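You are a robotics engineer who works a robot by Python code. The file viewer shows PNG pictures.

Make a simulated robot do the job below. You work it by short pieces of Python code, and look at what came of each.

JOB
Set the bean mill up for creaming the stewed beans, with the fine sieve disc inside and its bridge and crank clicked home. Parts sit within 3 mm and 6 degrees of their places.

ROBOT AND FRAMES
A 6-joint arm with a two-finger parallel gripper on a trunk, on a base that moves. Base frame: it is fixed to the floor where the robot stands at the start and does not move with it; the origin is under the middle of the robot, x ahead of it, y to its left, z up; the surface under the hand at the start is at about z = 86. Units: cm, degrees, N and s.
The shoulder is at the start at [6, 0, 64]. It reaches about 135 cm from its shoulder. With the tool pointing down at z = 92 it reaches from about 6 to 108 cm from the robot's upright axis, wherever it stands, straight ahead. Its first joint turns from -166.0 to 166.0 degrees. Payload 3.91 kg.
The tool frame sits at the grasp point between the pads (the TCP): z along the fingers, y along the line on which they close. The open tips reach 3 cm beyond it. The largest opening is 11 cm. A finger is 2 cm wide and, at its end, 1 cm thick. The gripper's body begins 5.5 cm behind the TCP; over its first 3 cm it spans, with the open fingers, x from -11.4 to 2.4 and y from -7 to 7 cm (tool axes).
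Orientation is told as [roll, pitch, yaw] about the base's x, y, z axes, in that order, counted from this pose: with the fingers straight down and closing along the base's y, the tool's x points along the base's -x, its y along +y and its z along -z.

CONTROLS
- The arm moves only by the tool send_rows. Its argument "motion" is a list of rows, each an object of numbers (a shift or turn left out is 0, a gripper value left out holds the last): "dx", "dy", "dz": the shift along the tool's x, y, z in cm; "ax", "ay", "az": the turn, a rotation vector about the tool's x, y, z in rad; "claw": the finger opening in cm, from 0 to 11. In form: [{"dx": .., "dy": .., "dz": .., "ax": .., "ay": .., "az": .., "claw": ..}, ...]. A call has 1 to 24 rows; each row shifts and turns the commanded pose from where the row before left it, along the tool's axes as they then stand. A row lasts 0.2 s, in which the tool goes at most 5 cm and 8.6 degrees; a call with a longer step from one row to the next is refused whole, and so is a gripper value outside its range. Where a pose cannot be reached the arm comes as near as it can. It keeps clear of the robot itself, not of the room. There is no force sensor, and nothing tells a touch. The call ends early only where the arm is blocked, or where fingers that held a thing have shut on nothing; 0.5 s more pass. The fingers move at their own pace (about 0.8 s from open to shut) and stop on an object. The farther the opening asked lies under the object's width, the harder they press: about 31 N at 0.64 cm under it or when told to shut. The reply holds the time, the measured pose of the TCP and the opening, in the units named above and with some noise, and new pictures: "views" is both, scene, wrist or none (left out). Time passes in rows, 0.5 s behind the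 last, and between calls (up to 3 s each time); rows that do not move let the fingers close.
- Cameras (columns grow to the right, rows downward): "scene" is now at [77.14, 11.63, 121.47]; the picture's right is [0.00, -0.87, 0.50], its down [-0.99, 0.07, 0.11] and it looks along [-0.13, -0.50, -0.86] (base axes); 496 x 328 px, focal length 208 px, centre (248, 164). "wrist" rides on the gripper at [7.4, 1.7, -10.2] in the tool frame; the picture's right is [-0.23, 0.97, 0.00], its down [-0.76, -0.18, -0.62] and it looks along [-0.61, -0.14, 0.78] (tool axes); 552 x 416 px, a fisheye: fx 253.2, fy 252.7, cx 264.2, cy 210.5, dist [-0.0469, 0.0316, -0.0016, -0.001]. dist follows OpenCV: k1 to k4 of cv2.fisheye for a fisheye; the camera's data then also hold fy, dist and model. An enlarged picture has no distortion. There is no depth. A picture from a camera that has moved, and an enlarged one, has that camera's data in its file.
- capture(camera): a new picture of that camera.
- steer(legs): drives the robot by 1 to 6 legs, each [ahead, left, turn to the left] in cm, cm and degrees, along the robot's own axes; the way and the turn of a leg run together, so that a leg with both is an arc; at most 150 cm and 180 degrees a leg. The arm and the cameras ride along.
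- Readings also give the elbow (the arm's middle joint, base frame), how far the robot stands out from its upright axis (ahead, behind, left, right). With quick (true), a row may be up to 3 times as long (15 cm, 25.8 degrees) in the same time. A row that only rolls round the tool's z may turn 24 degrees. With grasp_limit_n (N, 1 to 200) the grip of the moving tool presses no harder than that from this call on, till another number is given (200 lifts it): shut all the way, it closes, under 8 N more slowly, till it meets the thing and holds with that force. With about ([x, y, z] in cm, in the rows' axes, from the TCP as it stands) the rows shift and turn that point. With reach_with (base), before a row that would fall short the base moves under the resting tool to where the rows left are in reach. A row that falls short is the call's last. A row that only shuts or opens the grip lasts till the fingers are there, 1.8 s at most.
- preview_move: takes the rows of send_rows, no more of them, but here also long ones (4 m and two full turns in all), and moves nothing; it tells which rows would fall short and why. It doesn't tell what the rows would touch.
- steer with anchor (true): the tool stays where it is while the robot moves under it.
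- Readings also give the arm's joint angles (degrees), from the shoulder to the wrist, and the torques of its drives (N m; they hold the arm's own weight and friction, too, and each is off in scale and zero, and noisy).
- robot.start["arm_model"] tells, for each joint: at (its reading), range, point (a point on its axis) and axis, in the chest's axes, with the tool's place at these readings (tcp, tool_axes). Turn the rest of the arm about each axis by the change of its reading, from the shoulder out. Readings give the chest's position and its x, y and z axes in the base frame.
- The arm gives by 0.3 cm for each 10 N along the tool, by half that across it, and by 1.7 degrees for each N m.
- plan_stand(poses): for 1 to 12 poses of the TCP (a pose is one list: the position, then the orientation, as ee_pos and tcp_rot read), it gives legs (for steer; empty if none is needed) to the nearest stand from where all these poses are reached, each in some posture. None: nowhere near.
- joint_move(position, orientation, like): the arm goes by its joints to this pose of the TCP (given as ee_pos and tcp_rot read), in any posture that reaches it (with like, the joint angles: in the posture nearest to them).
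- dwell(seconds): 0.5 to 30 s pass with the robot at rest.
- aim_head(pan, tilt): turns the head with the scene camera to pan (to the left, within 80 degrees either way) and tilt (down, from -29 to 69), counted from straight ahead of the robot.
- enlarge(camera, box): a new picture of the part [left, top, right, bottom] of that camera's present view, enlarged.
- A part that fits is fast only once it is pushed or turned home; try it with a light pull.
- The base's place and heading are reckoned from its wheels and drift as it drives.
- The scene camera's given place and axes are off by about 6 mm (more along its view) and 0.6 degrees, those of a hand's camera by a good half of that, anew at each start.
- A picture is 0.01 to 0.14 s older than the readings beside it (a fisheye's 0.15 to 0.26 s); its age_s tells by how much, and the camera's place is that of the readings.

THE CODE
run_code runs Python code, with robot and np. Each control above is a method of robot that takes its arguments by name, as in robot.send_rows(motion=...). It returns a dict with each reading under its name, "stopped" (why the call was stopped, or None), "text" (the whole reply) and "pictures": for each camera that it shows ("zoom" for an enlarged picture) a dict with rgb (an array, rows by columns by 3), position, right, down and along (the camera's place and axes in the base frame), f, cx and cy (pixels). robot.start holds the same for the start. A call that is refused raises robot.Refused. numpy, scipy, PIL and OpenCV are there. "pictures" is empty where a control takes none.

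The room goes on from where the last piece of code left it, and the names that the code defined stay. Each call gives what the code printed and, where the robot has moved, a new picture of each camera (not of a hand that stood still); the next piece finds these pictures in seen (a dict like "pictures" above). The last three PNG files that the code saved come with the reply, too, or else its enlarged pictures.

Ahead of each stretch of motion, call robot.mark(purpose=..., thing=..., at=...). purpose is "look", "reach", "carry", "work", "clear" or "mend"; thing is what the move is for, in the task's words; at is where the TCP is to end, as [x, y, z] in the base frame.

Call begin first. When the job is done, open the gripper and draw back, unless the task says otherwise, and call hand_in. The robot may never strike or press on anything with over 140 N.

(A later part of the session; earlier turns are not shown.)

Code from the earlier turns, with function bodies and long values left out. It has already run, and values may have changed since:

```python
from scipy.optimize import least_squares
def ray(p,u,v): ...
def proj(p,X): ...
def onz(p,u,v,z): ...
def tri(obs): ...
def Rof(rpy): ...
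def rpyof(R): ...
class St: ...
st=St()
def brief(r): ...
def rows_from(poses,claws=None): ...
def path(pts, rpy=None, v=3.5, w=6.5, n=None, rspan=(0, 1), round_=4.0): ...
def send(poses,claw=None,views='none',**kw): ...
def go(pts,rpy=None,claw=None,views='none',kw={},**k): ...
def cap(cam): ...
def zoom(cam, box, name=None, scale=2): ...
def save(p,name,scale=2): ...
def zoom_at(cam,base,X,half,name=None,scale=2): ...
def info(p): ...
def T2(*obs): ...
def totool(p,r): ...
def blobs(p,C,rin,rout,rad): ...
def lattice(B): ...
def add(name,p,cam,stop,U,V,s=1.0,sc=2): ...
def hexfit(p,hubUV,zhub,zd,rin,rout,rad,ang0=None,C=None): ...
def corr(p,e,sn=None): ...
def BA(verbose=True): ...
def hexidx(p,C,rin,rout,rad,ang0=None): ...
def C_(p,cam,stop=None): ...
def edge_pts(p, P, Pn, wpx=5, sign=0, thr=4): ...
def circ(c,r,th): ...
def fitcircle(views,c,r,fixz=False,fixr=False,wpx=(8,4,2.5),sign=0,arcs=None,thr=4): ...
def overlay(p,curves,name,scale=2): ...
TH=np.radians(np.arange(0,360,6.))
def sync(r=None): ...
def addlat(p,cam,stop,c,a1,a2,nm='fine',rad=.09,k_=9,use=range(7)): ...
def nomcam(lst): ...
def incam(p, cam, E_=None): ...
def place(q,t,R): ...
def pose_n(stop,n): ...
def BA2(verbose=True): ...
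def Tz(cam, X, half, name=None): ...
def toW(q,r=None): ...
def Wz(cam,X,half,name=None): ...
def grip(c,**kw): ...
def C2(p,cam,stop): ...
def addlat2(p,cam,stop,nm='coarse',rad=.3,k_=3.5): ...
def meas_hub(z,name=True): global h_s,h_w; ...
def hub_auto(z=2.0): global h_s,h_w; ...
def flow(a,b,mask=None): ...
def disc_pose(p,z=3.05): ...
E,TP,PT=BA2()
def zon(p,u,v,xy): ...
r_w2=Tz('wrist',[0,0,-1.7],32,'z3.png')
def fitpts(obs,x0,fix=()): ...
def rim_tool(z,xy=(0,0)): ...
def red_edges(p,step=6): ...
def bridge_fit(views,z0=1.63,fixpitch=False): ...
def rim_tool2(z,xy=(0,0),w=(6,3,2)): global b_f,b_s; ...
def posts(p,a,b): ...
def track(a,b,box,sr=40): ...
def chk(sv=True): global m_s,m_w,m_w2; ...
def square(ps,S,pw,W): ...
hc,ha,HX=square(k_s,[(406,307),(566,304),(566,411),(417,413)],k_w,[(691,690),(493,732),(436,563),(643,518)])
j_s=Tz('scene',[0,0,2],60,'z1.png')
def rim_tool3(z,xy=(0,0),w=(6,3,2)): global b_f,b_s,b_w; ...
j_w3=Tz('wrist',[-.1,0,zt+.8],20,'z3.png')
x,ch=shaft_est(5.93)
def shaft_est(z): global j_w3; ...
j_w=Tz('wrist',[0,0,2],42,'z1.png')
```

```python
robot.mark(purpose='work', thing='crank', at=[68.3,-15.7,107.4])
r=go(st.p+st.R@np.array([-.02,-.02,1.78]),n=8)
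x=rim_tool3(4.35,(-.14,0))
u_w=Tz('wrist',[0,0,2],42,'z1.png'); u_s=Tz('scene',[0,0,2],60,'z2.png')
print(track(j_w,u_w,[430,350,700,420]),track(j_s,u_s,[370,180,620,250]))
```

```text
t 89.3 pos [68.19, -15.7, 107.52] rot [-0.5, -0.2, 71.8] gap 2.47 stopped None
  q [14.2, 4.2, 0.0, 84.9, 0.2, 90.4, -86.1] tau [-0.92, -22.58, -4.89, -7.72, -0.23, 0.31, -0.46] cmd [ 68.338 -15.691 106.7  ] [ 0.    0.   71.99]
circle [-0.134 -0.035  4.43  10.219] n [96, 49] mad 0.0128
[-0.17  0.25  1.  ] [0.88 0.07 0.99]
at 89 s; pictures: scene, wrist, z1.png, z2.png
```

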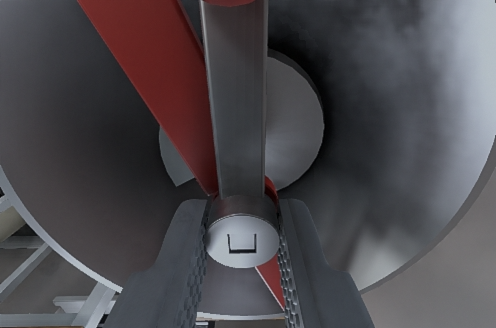

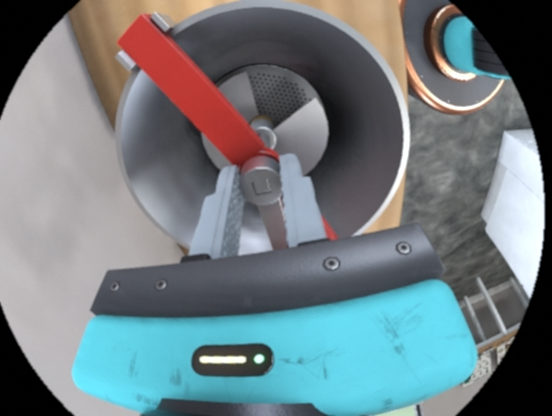

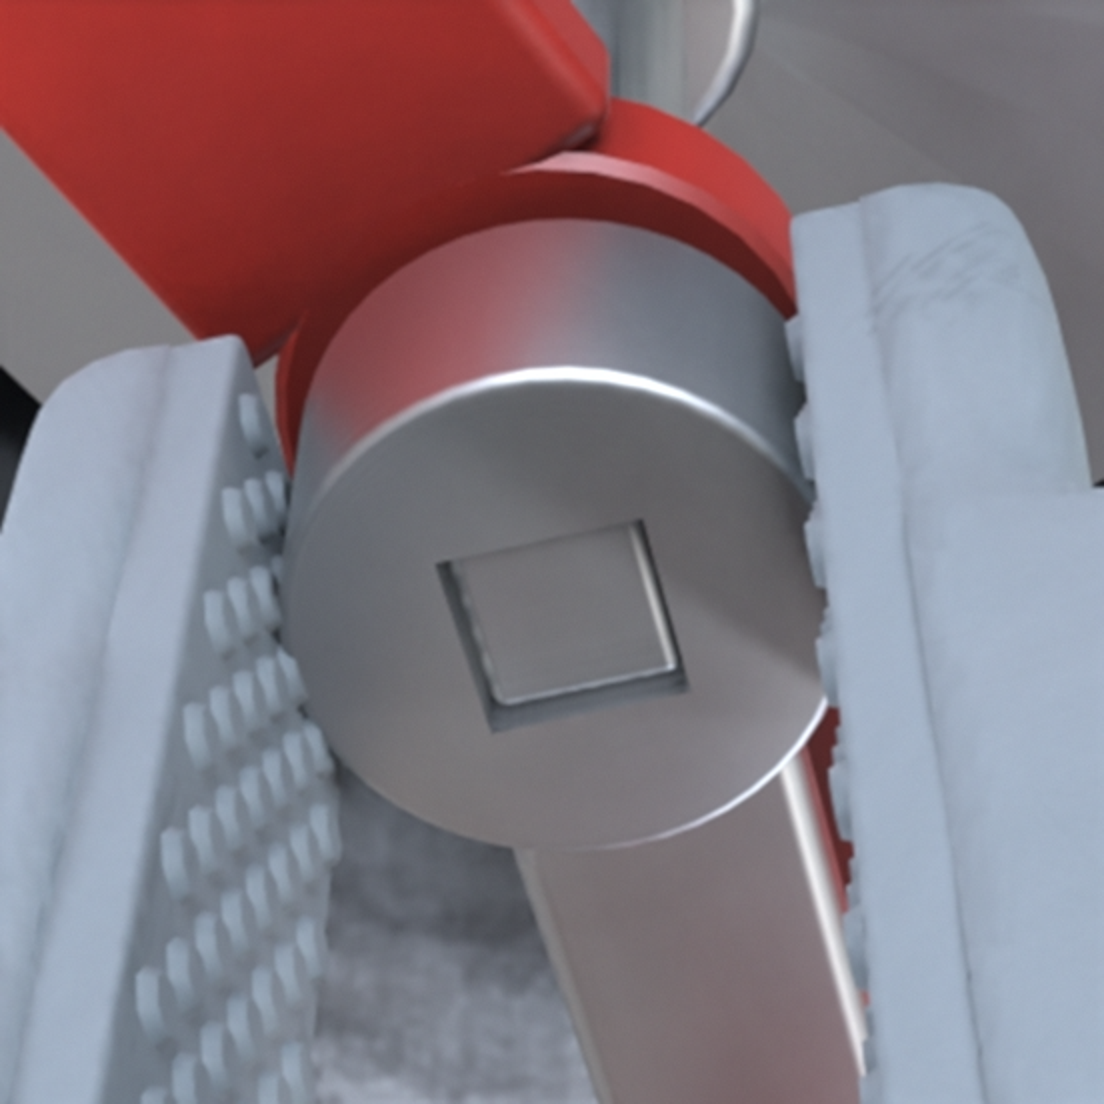

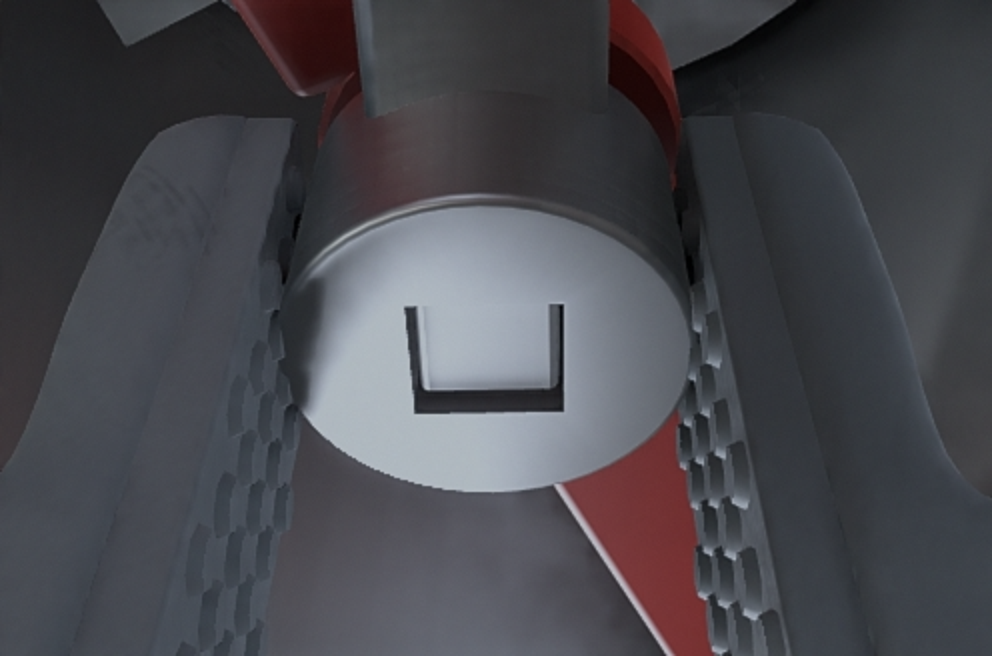

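```python
c=onz(r_w2,612/2,548/2,-2.29+.015); print('square length',zon(r_w2,617,243,c[:2])[0]+2.29)
f=lambda z: onz(u_s,490/2,390.5/2,z[0])[0]-onz(u_w,592/2,689/2,z[0])[0]-0.885
print('shaft top below hub top',least_squares(f,[1.8]).x[0]-hc[2])
r=go([st.p[0],st.p[1],107.95],n=5)
x=rim_tool3(4.6,(-.14,0),w=(8,4,2))
v_w=Tz('wrist',[0,0,2],42,'z1.png'); v_s=Tz('scene',[0,0,2],60,'z2.png')
print(track(j_w,v_w,[430,350,700,420]),track(j_s,v_s,[370,180,620,250]))
```

```text
square length 1.35
shaft top below hub top 0.13958337374046437
t 90.6 pos [68.3, -15.56, 107.63] rot [0.0, -0.1, 71.8] gap 2.47 stopped None
  q [14.2, 4.3, 0.0, 84.5, 0.1, 90.9, -86.1] tau [-1.0, -35.99, -4.76, -19.73, -0.01, -0.25, -0.55] cmd [ 68.338 -15.691 107.95 ] [ 0.    0.   71.99]
circle [-0.146  0.057  4.528 10.219] n [97, 54] mad 0.0183
[-0.96  0.68  0.99] [1.7  0.23 0.99]
at 91 s; pictures: scene, wrist, z1.png, z2.png
```

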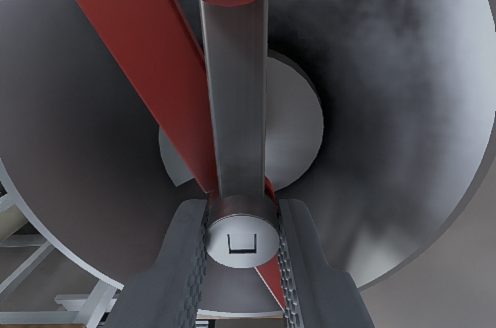

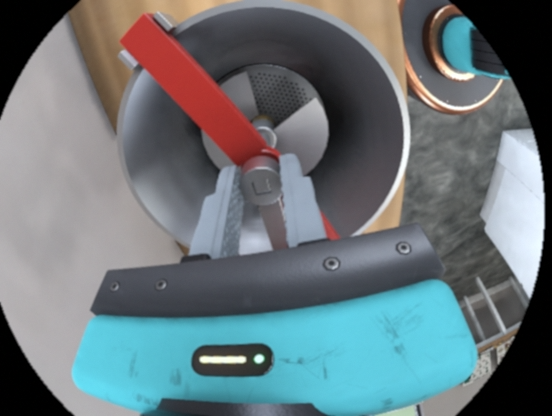

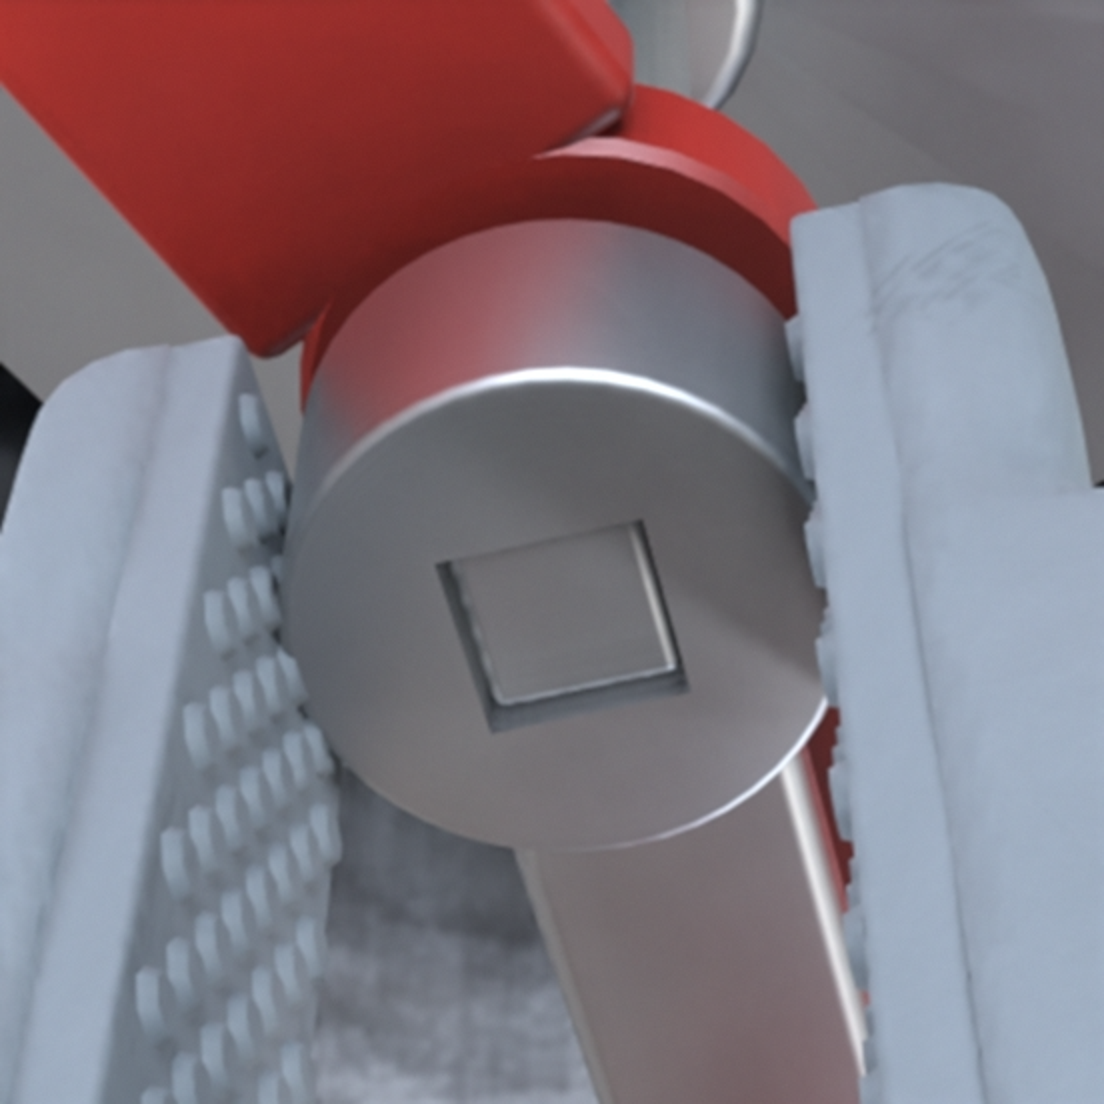

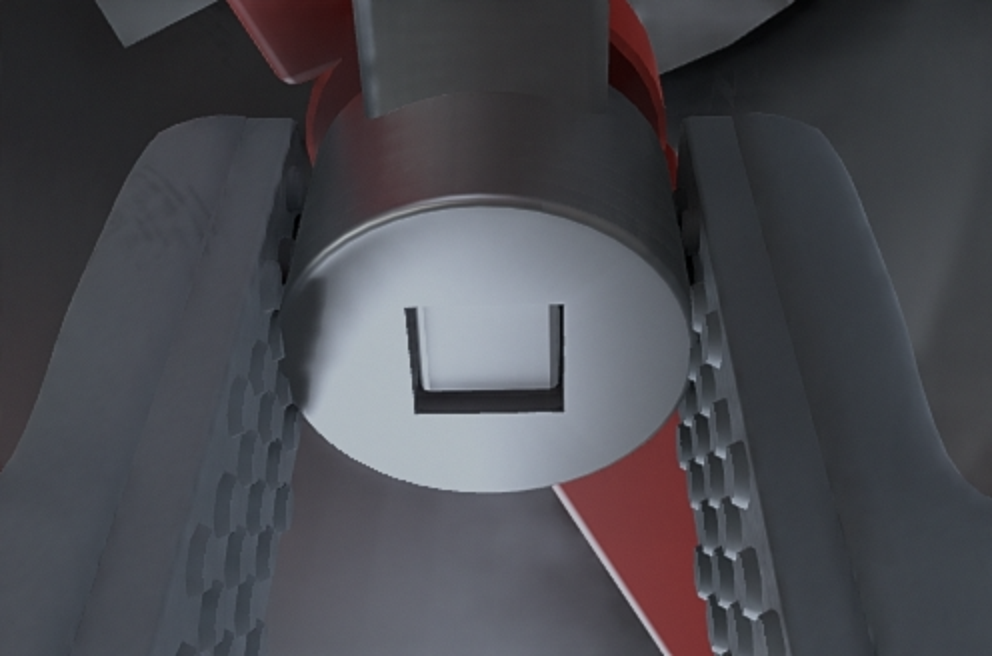

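```python
r=go(st.p+st.R@np.array([0,.04,-0.3]),n=2)
x=rim_tool3(4.8,(-.14,0),w=(8,4,2))
v_w=Tz('wrist',[0,0,2],42,'z1.png'); v_s=Tz('scene',[0,0,2],60,'z2.png')
print(track(u_w,v_w,[425,505,700,740]),track(u_s,v_s,[395,290,580,425]))
v_b=Tz('wrist',[1,0,11],45,'z3.png')
```

```text
t 91.4 pos [68.23, -15.89, 108.22] rot [0.0, -0.1, 71.8] gap 2.47 stopped None
  q [14.3, 4.4, 0.0, 84.0, 0.1, 91.4, -86.1] tau [-0.63, -36.6, -4.74, -18.96, 0.0, -0.22, -0.64] cmd [ 68.3   -15.679 108.25 ] [ 0.    0.   71.99]
circle [-0.192 -0.027  4.936 10.219] n [97, 41] mad 0.0143
[-0.24  0.43  0.99] [0.08 0.35 1.  ]
at 91 s; pictures: scene, wrist, z1.png, z2.png, z3.png
```

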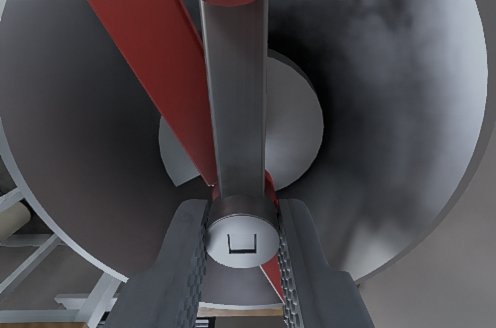

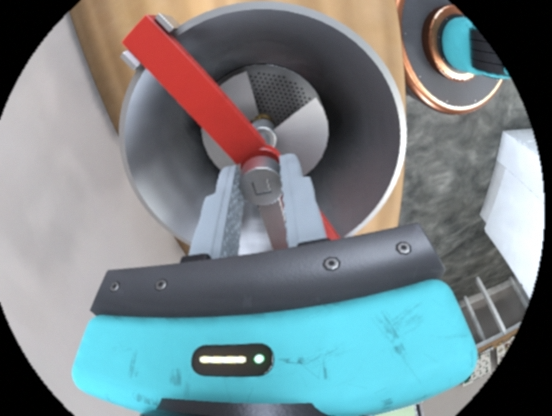

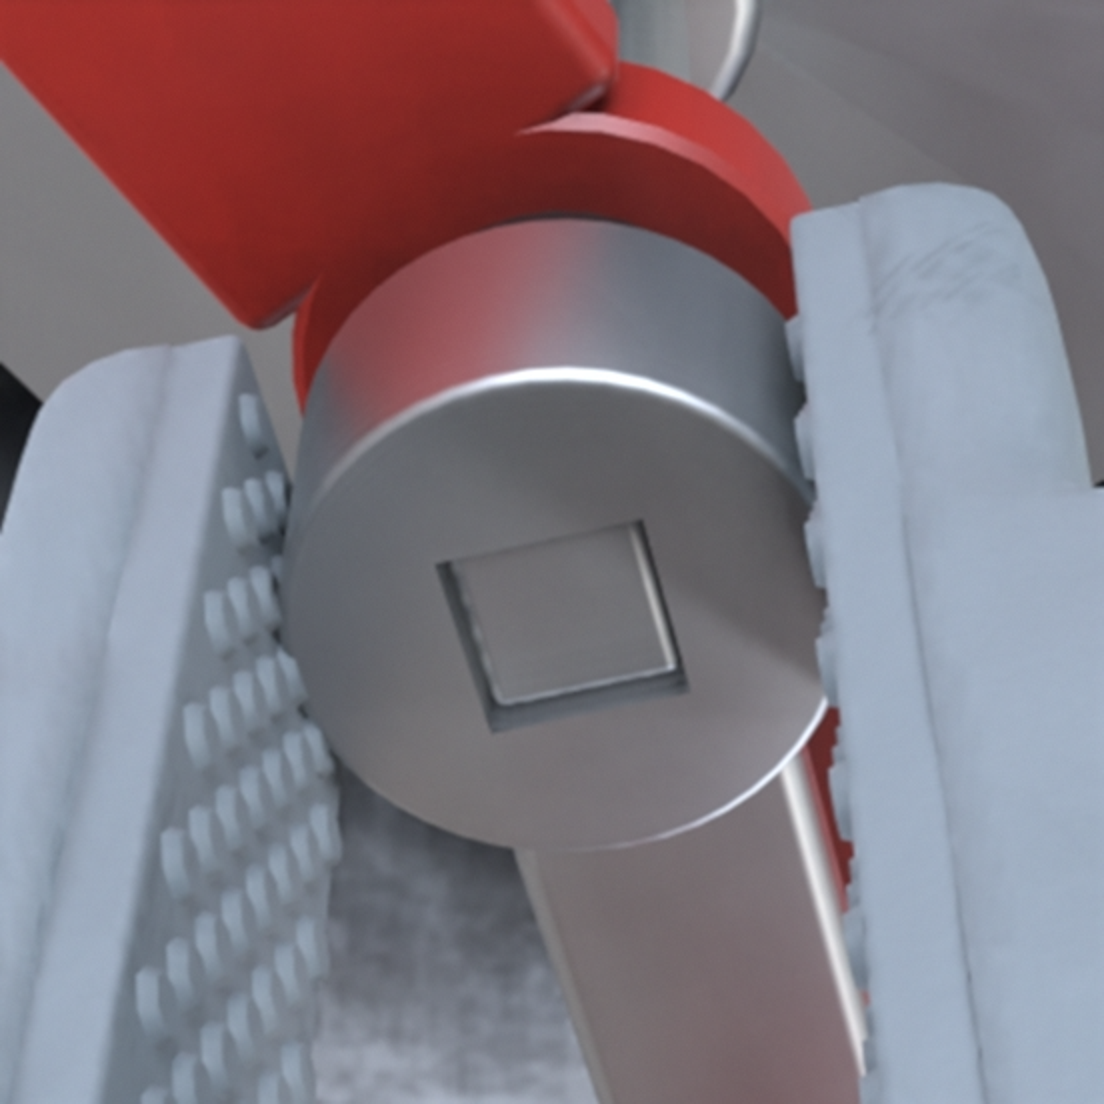

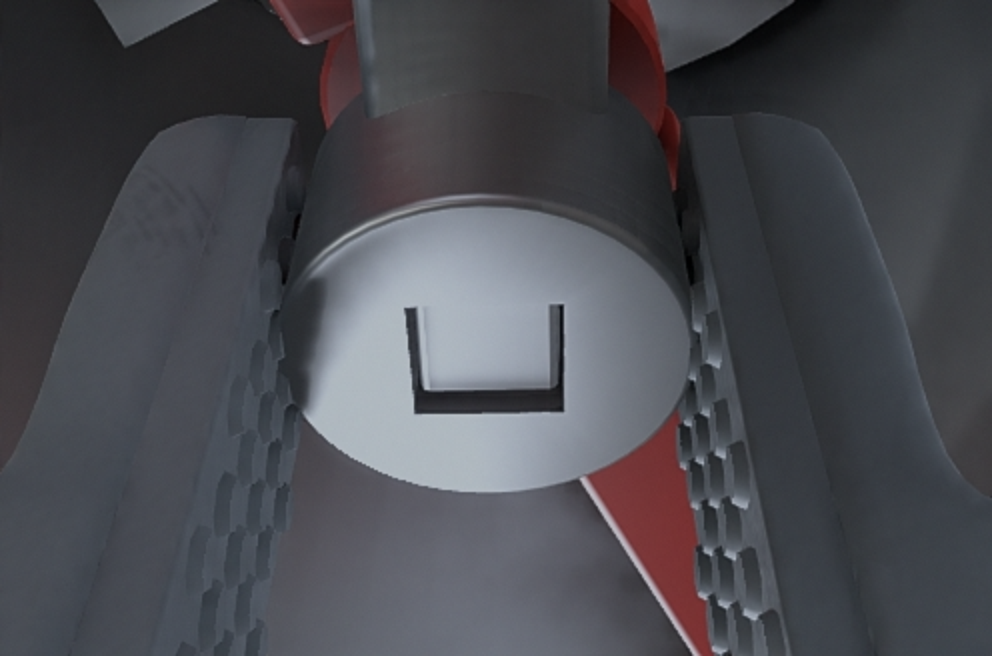

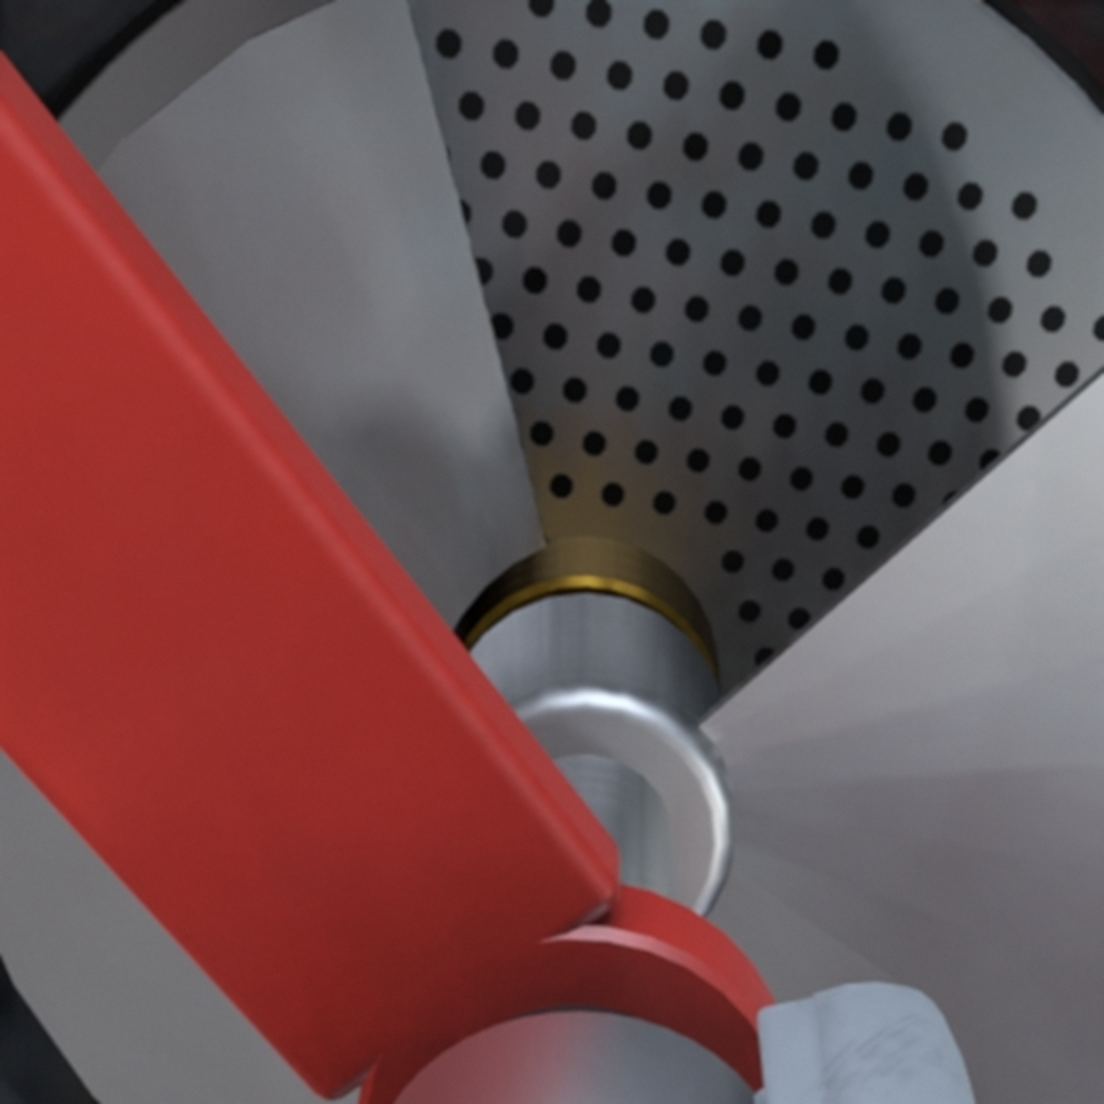

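```python
r=go([68.32,-15.67,107.5],n=4)
x=rim_tool3(4.45,(-.14,0))
robot.mark(purpose='clear', thing='crank', at=[65,-15.7,121])
p0=st.p+[0,0,.15]
st0=st.p.copy(); st.p=p0; up=path([p0+[0,0,7],[65,-15.7,121]],v=3,round_=3); st.p=st0
r=send([(p0,st.R)]*3+up,claw=[6.0]*3+[8.0]*len(up))
rF=r
F_w=Wz('wrist',[68.3,-15.5,102],110,'z1.png'); F_s=Wz('scene',[69,-13,104],110,'z2.png'); F_b=Wz('wrist',[68.3,-15.5,100],45,'z3.png')
```

```text
t 92.3 pos [68.05, -15.64, 107.41] rot [0.0, -0.1, 71.8] gap 2.47 stopped None
  q [14.2, 4.2, 0.0, 84.8, 0.1, 90.7, -86.0] tau [-2.4, -32.86, -4.46, -17.7, 0.11, -0.23, -0.46] cmd [ 68.32 -15.67 107.5 ] [ 0.    0.   71.99]
circle [-0.194 -0.009  4.391 10.219] n [99, 49] mad 0.0248
t 94.7 pos [64.75, -16.04, 121.1] rot [0.0, 0.0, 71.9] gap 7.96 stopped None
  q [15.2, 4.2, 0.0, 70.3, 0.0, 105.3, -87.1] tau [-0.39, -32.91, -4.97, -17.84, -0.05, -0.19, -0.64] cmd [ 65.  -15.7 121. ] [ 0.    0.   71.99]
at 95 s; pictures: scene, wrist, z1.png, z2.png, z3.png
```

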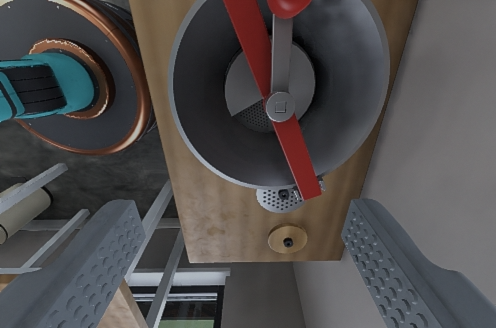

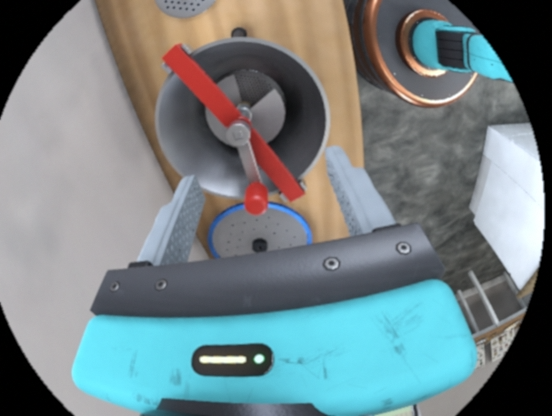

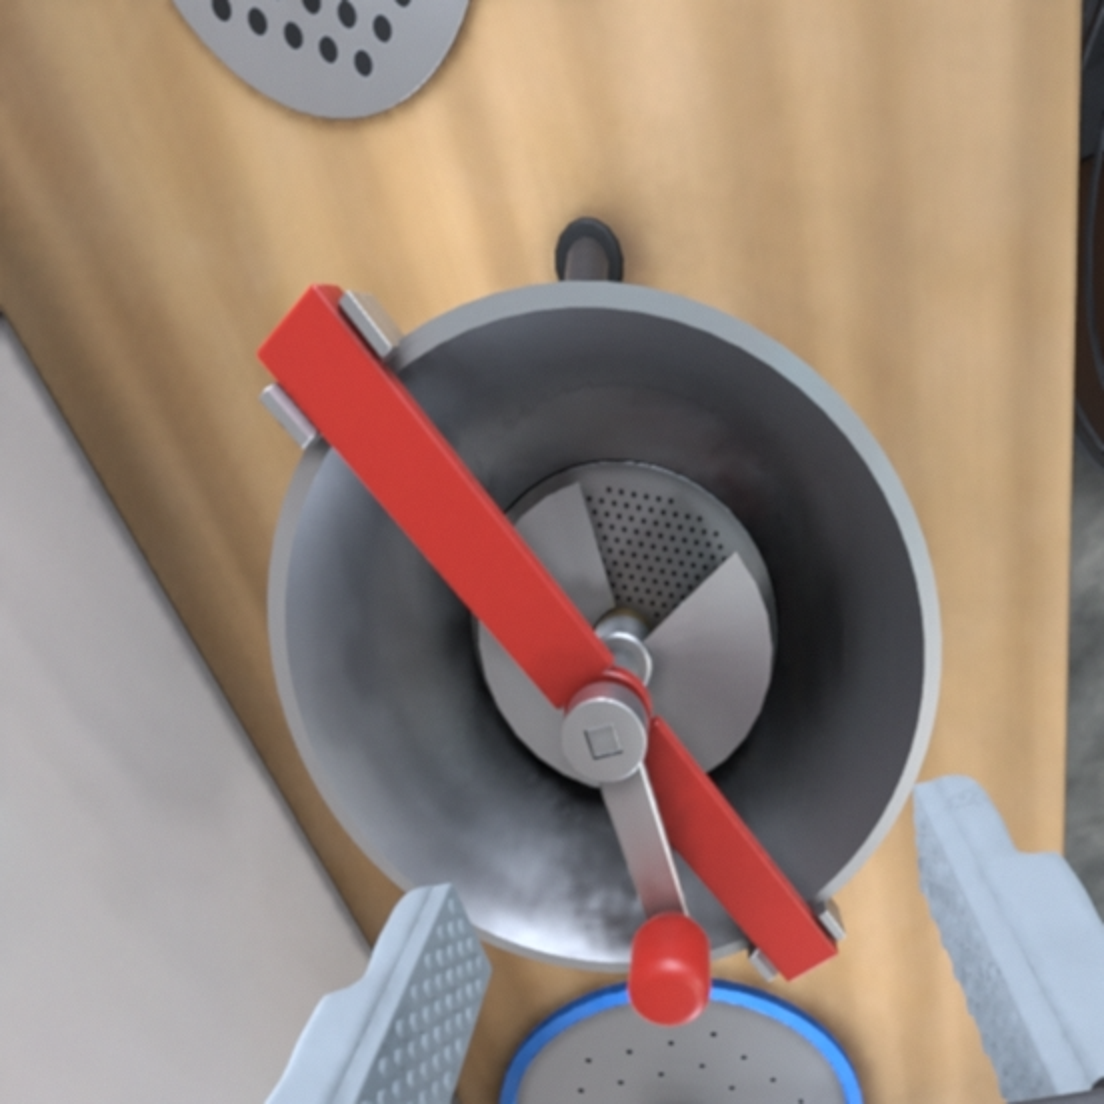

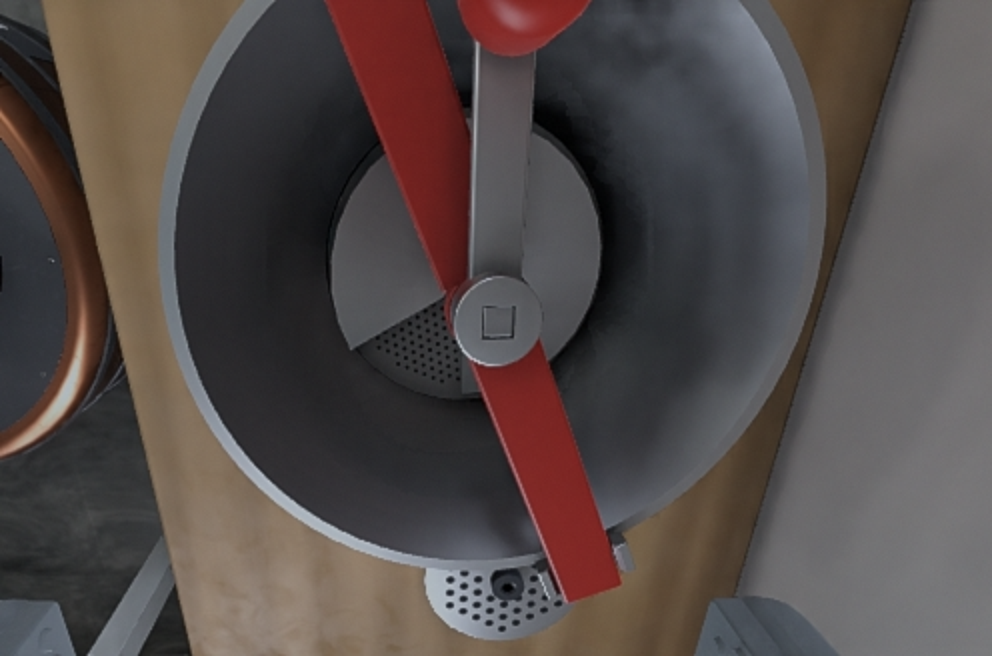

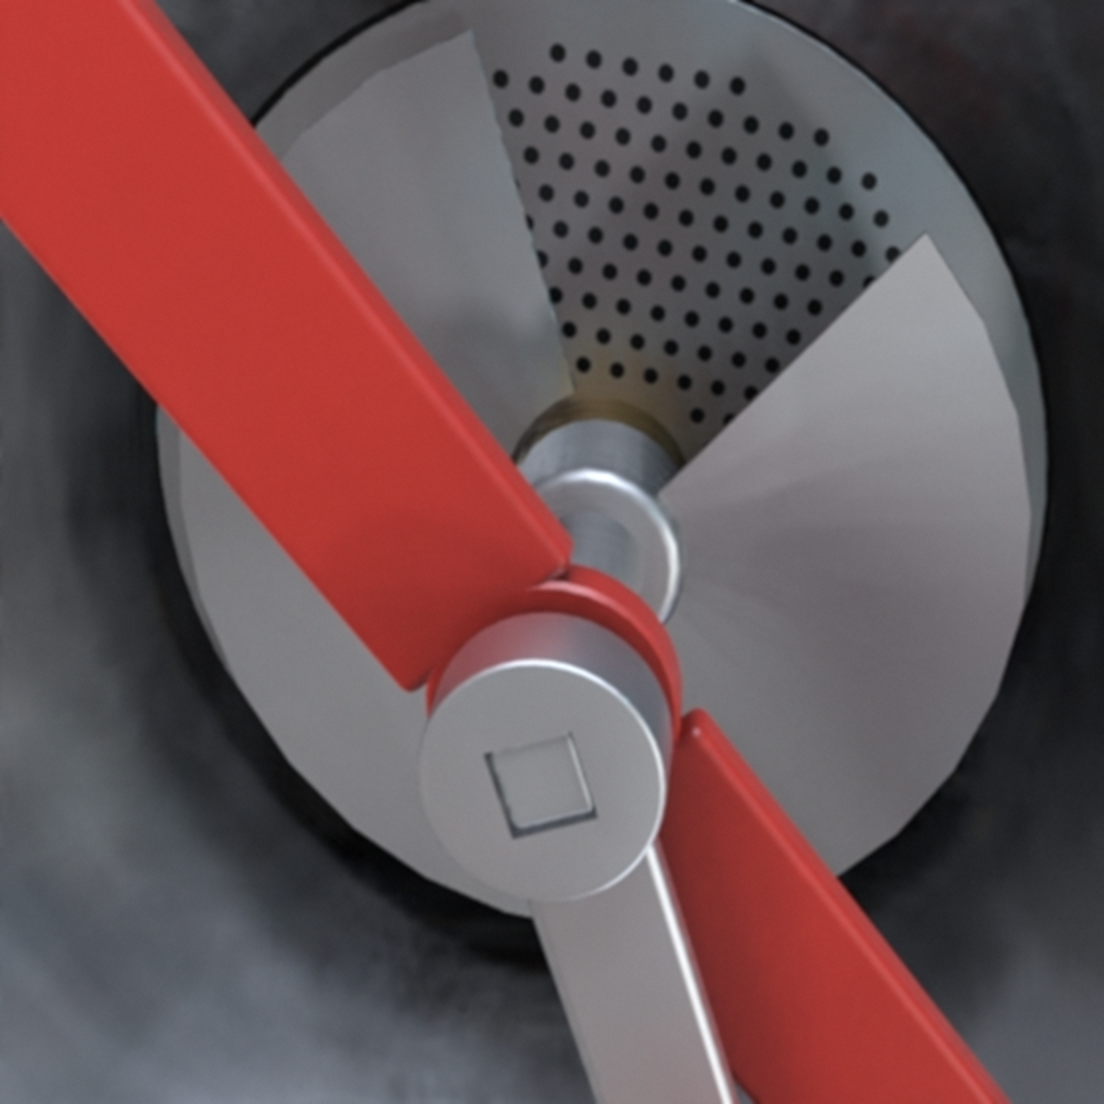

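```python
w,s,b=toW(F_w),toW(F_s),toW(F_b)
rf=fitcircle([w,s],[68.1,-15.7,103.2],10.219,fixr=True,wpx=(5,3,2))
df=fitcircle([w,b],[rf[0],rf[1],rf[2]-7.66],6.03,fixr=True,wpx=(5,3,2),arcs=[np.arange(160,275,3)]*2,thr=2)
ch=tri([(s,498/2,322/2),(b,541/2,786/2)])[0]
print('disc - rim',df[:3]-rf[:3],' crank hub top - rim',ch-rf[:3])
e=np.array([onz(w,u/2,v/2,rf[2]+.85) for u,v in [(314,285),(257,354),(788,982),(838,950)]]); d=e[2:].mean(0)-e[:2].mean(0)
print('bridge centre - rim',e.mean(0)-rf[:3],'dir',np.degrees(np.arctan2(d[1],d[0])),'len',np.linalg.norm(d))
print('coarse hub',onz(s,506/2,587/2,87.44),PT['chubtop'])
```

```text
circle [ 68.13  -15.644 103.154  10.219] n [72, 56] mad 0.0103
circle [ 68.085 -15.643  95.314   6.03 ] n [39, 25] mad 0.0118
disc - rim [-0.045  0.001 -7.839]  crank hub top - rim [0.006 0.079 2.722]
bridge centre - rim [-0.043 -0.063  0.85 ] dir 95.65785706482923 len 24.739374960759186
coarse hub [ 65.429 -39.389  87.44 ] [ 65.765 -39.529  87.434]
at 95 s; pictures: none, as the robot has not moved
```

Request:
hand_in()

```text
Handed in.
```

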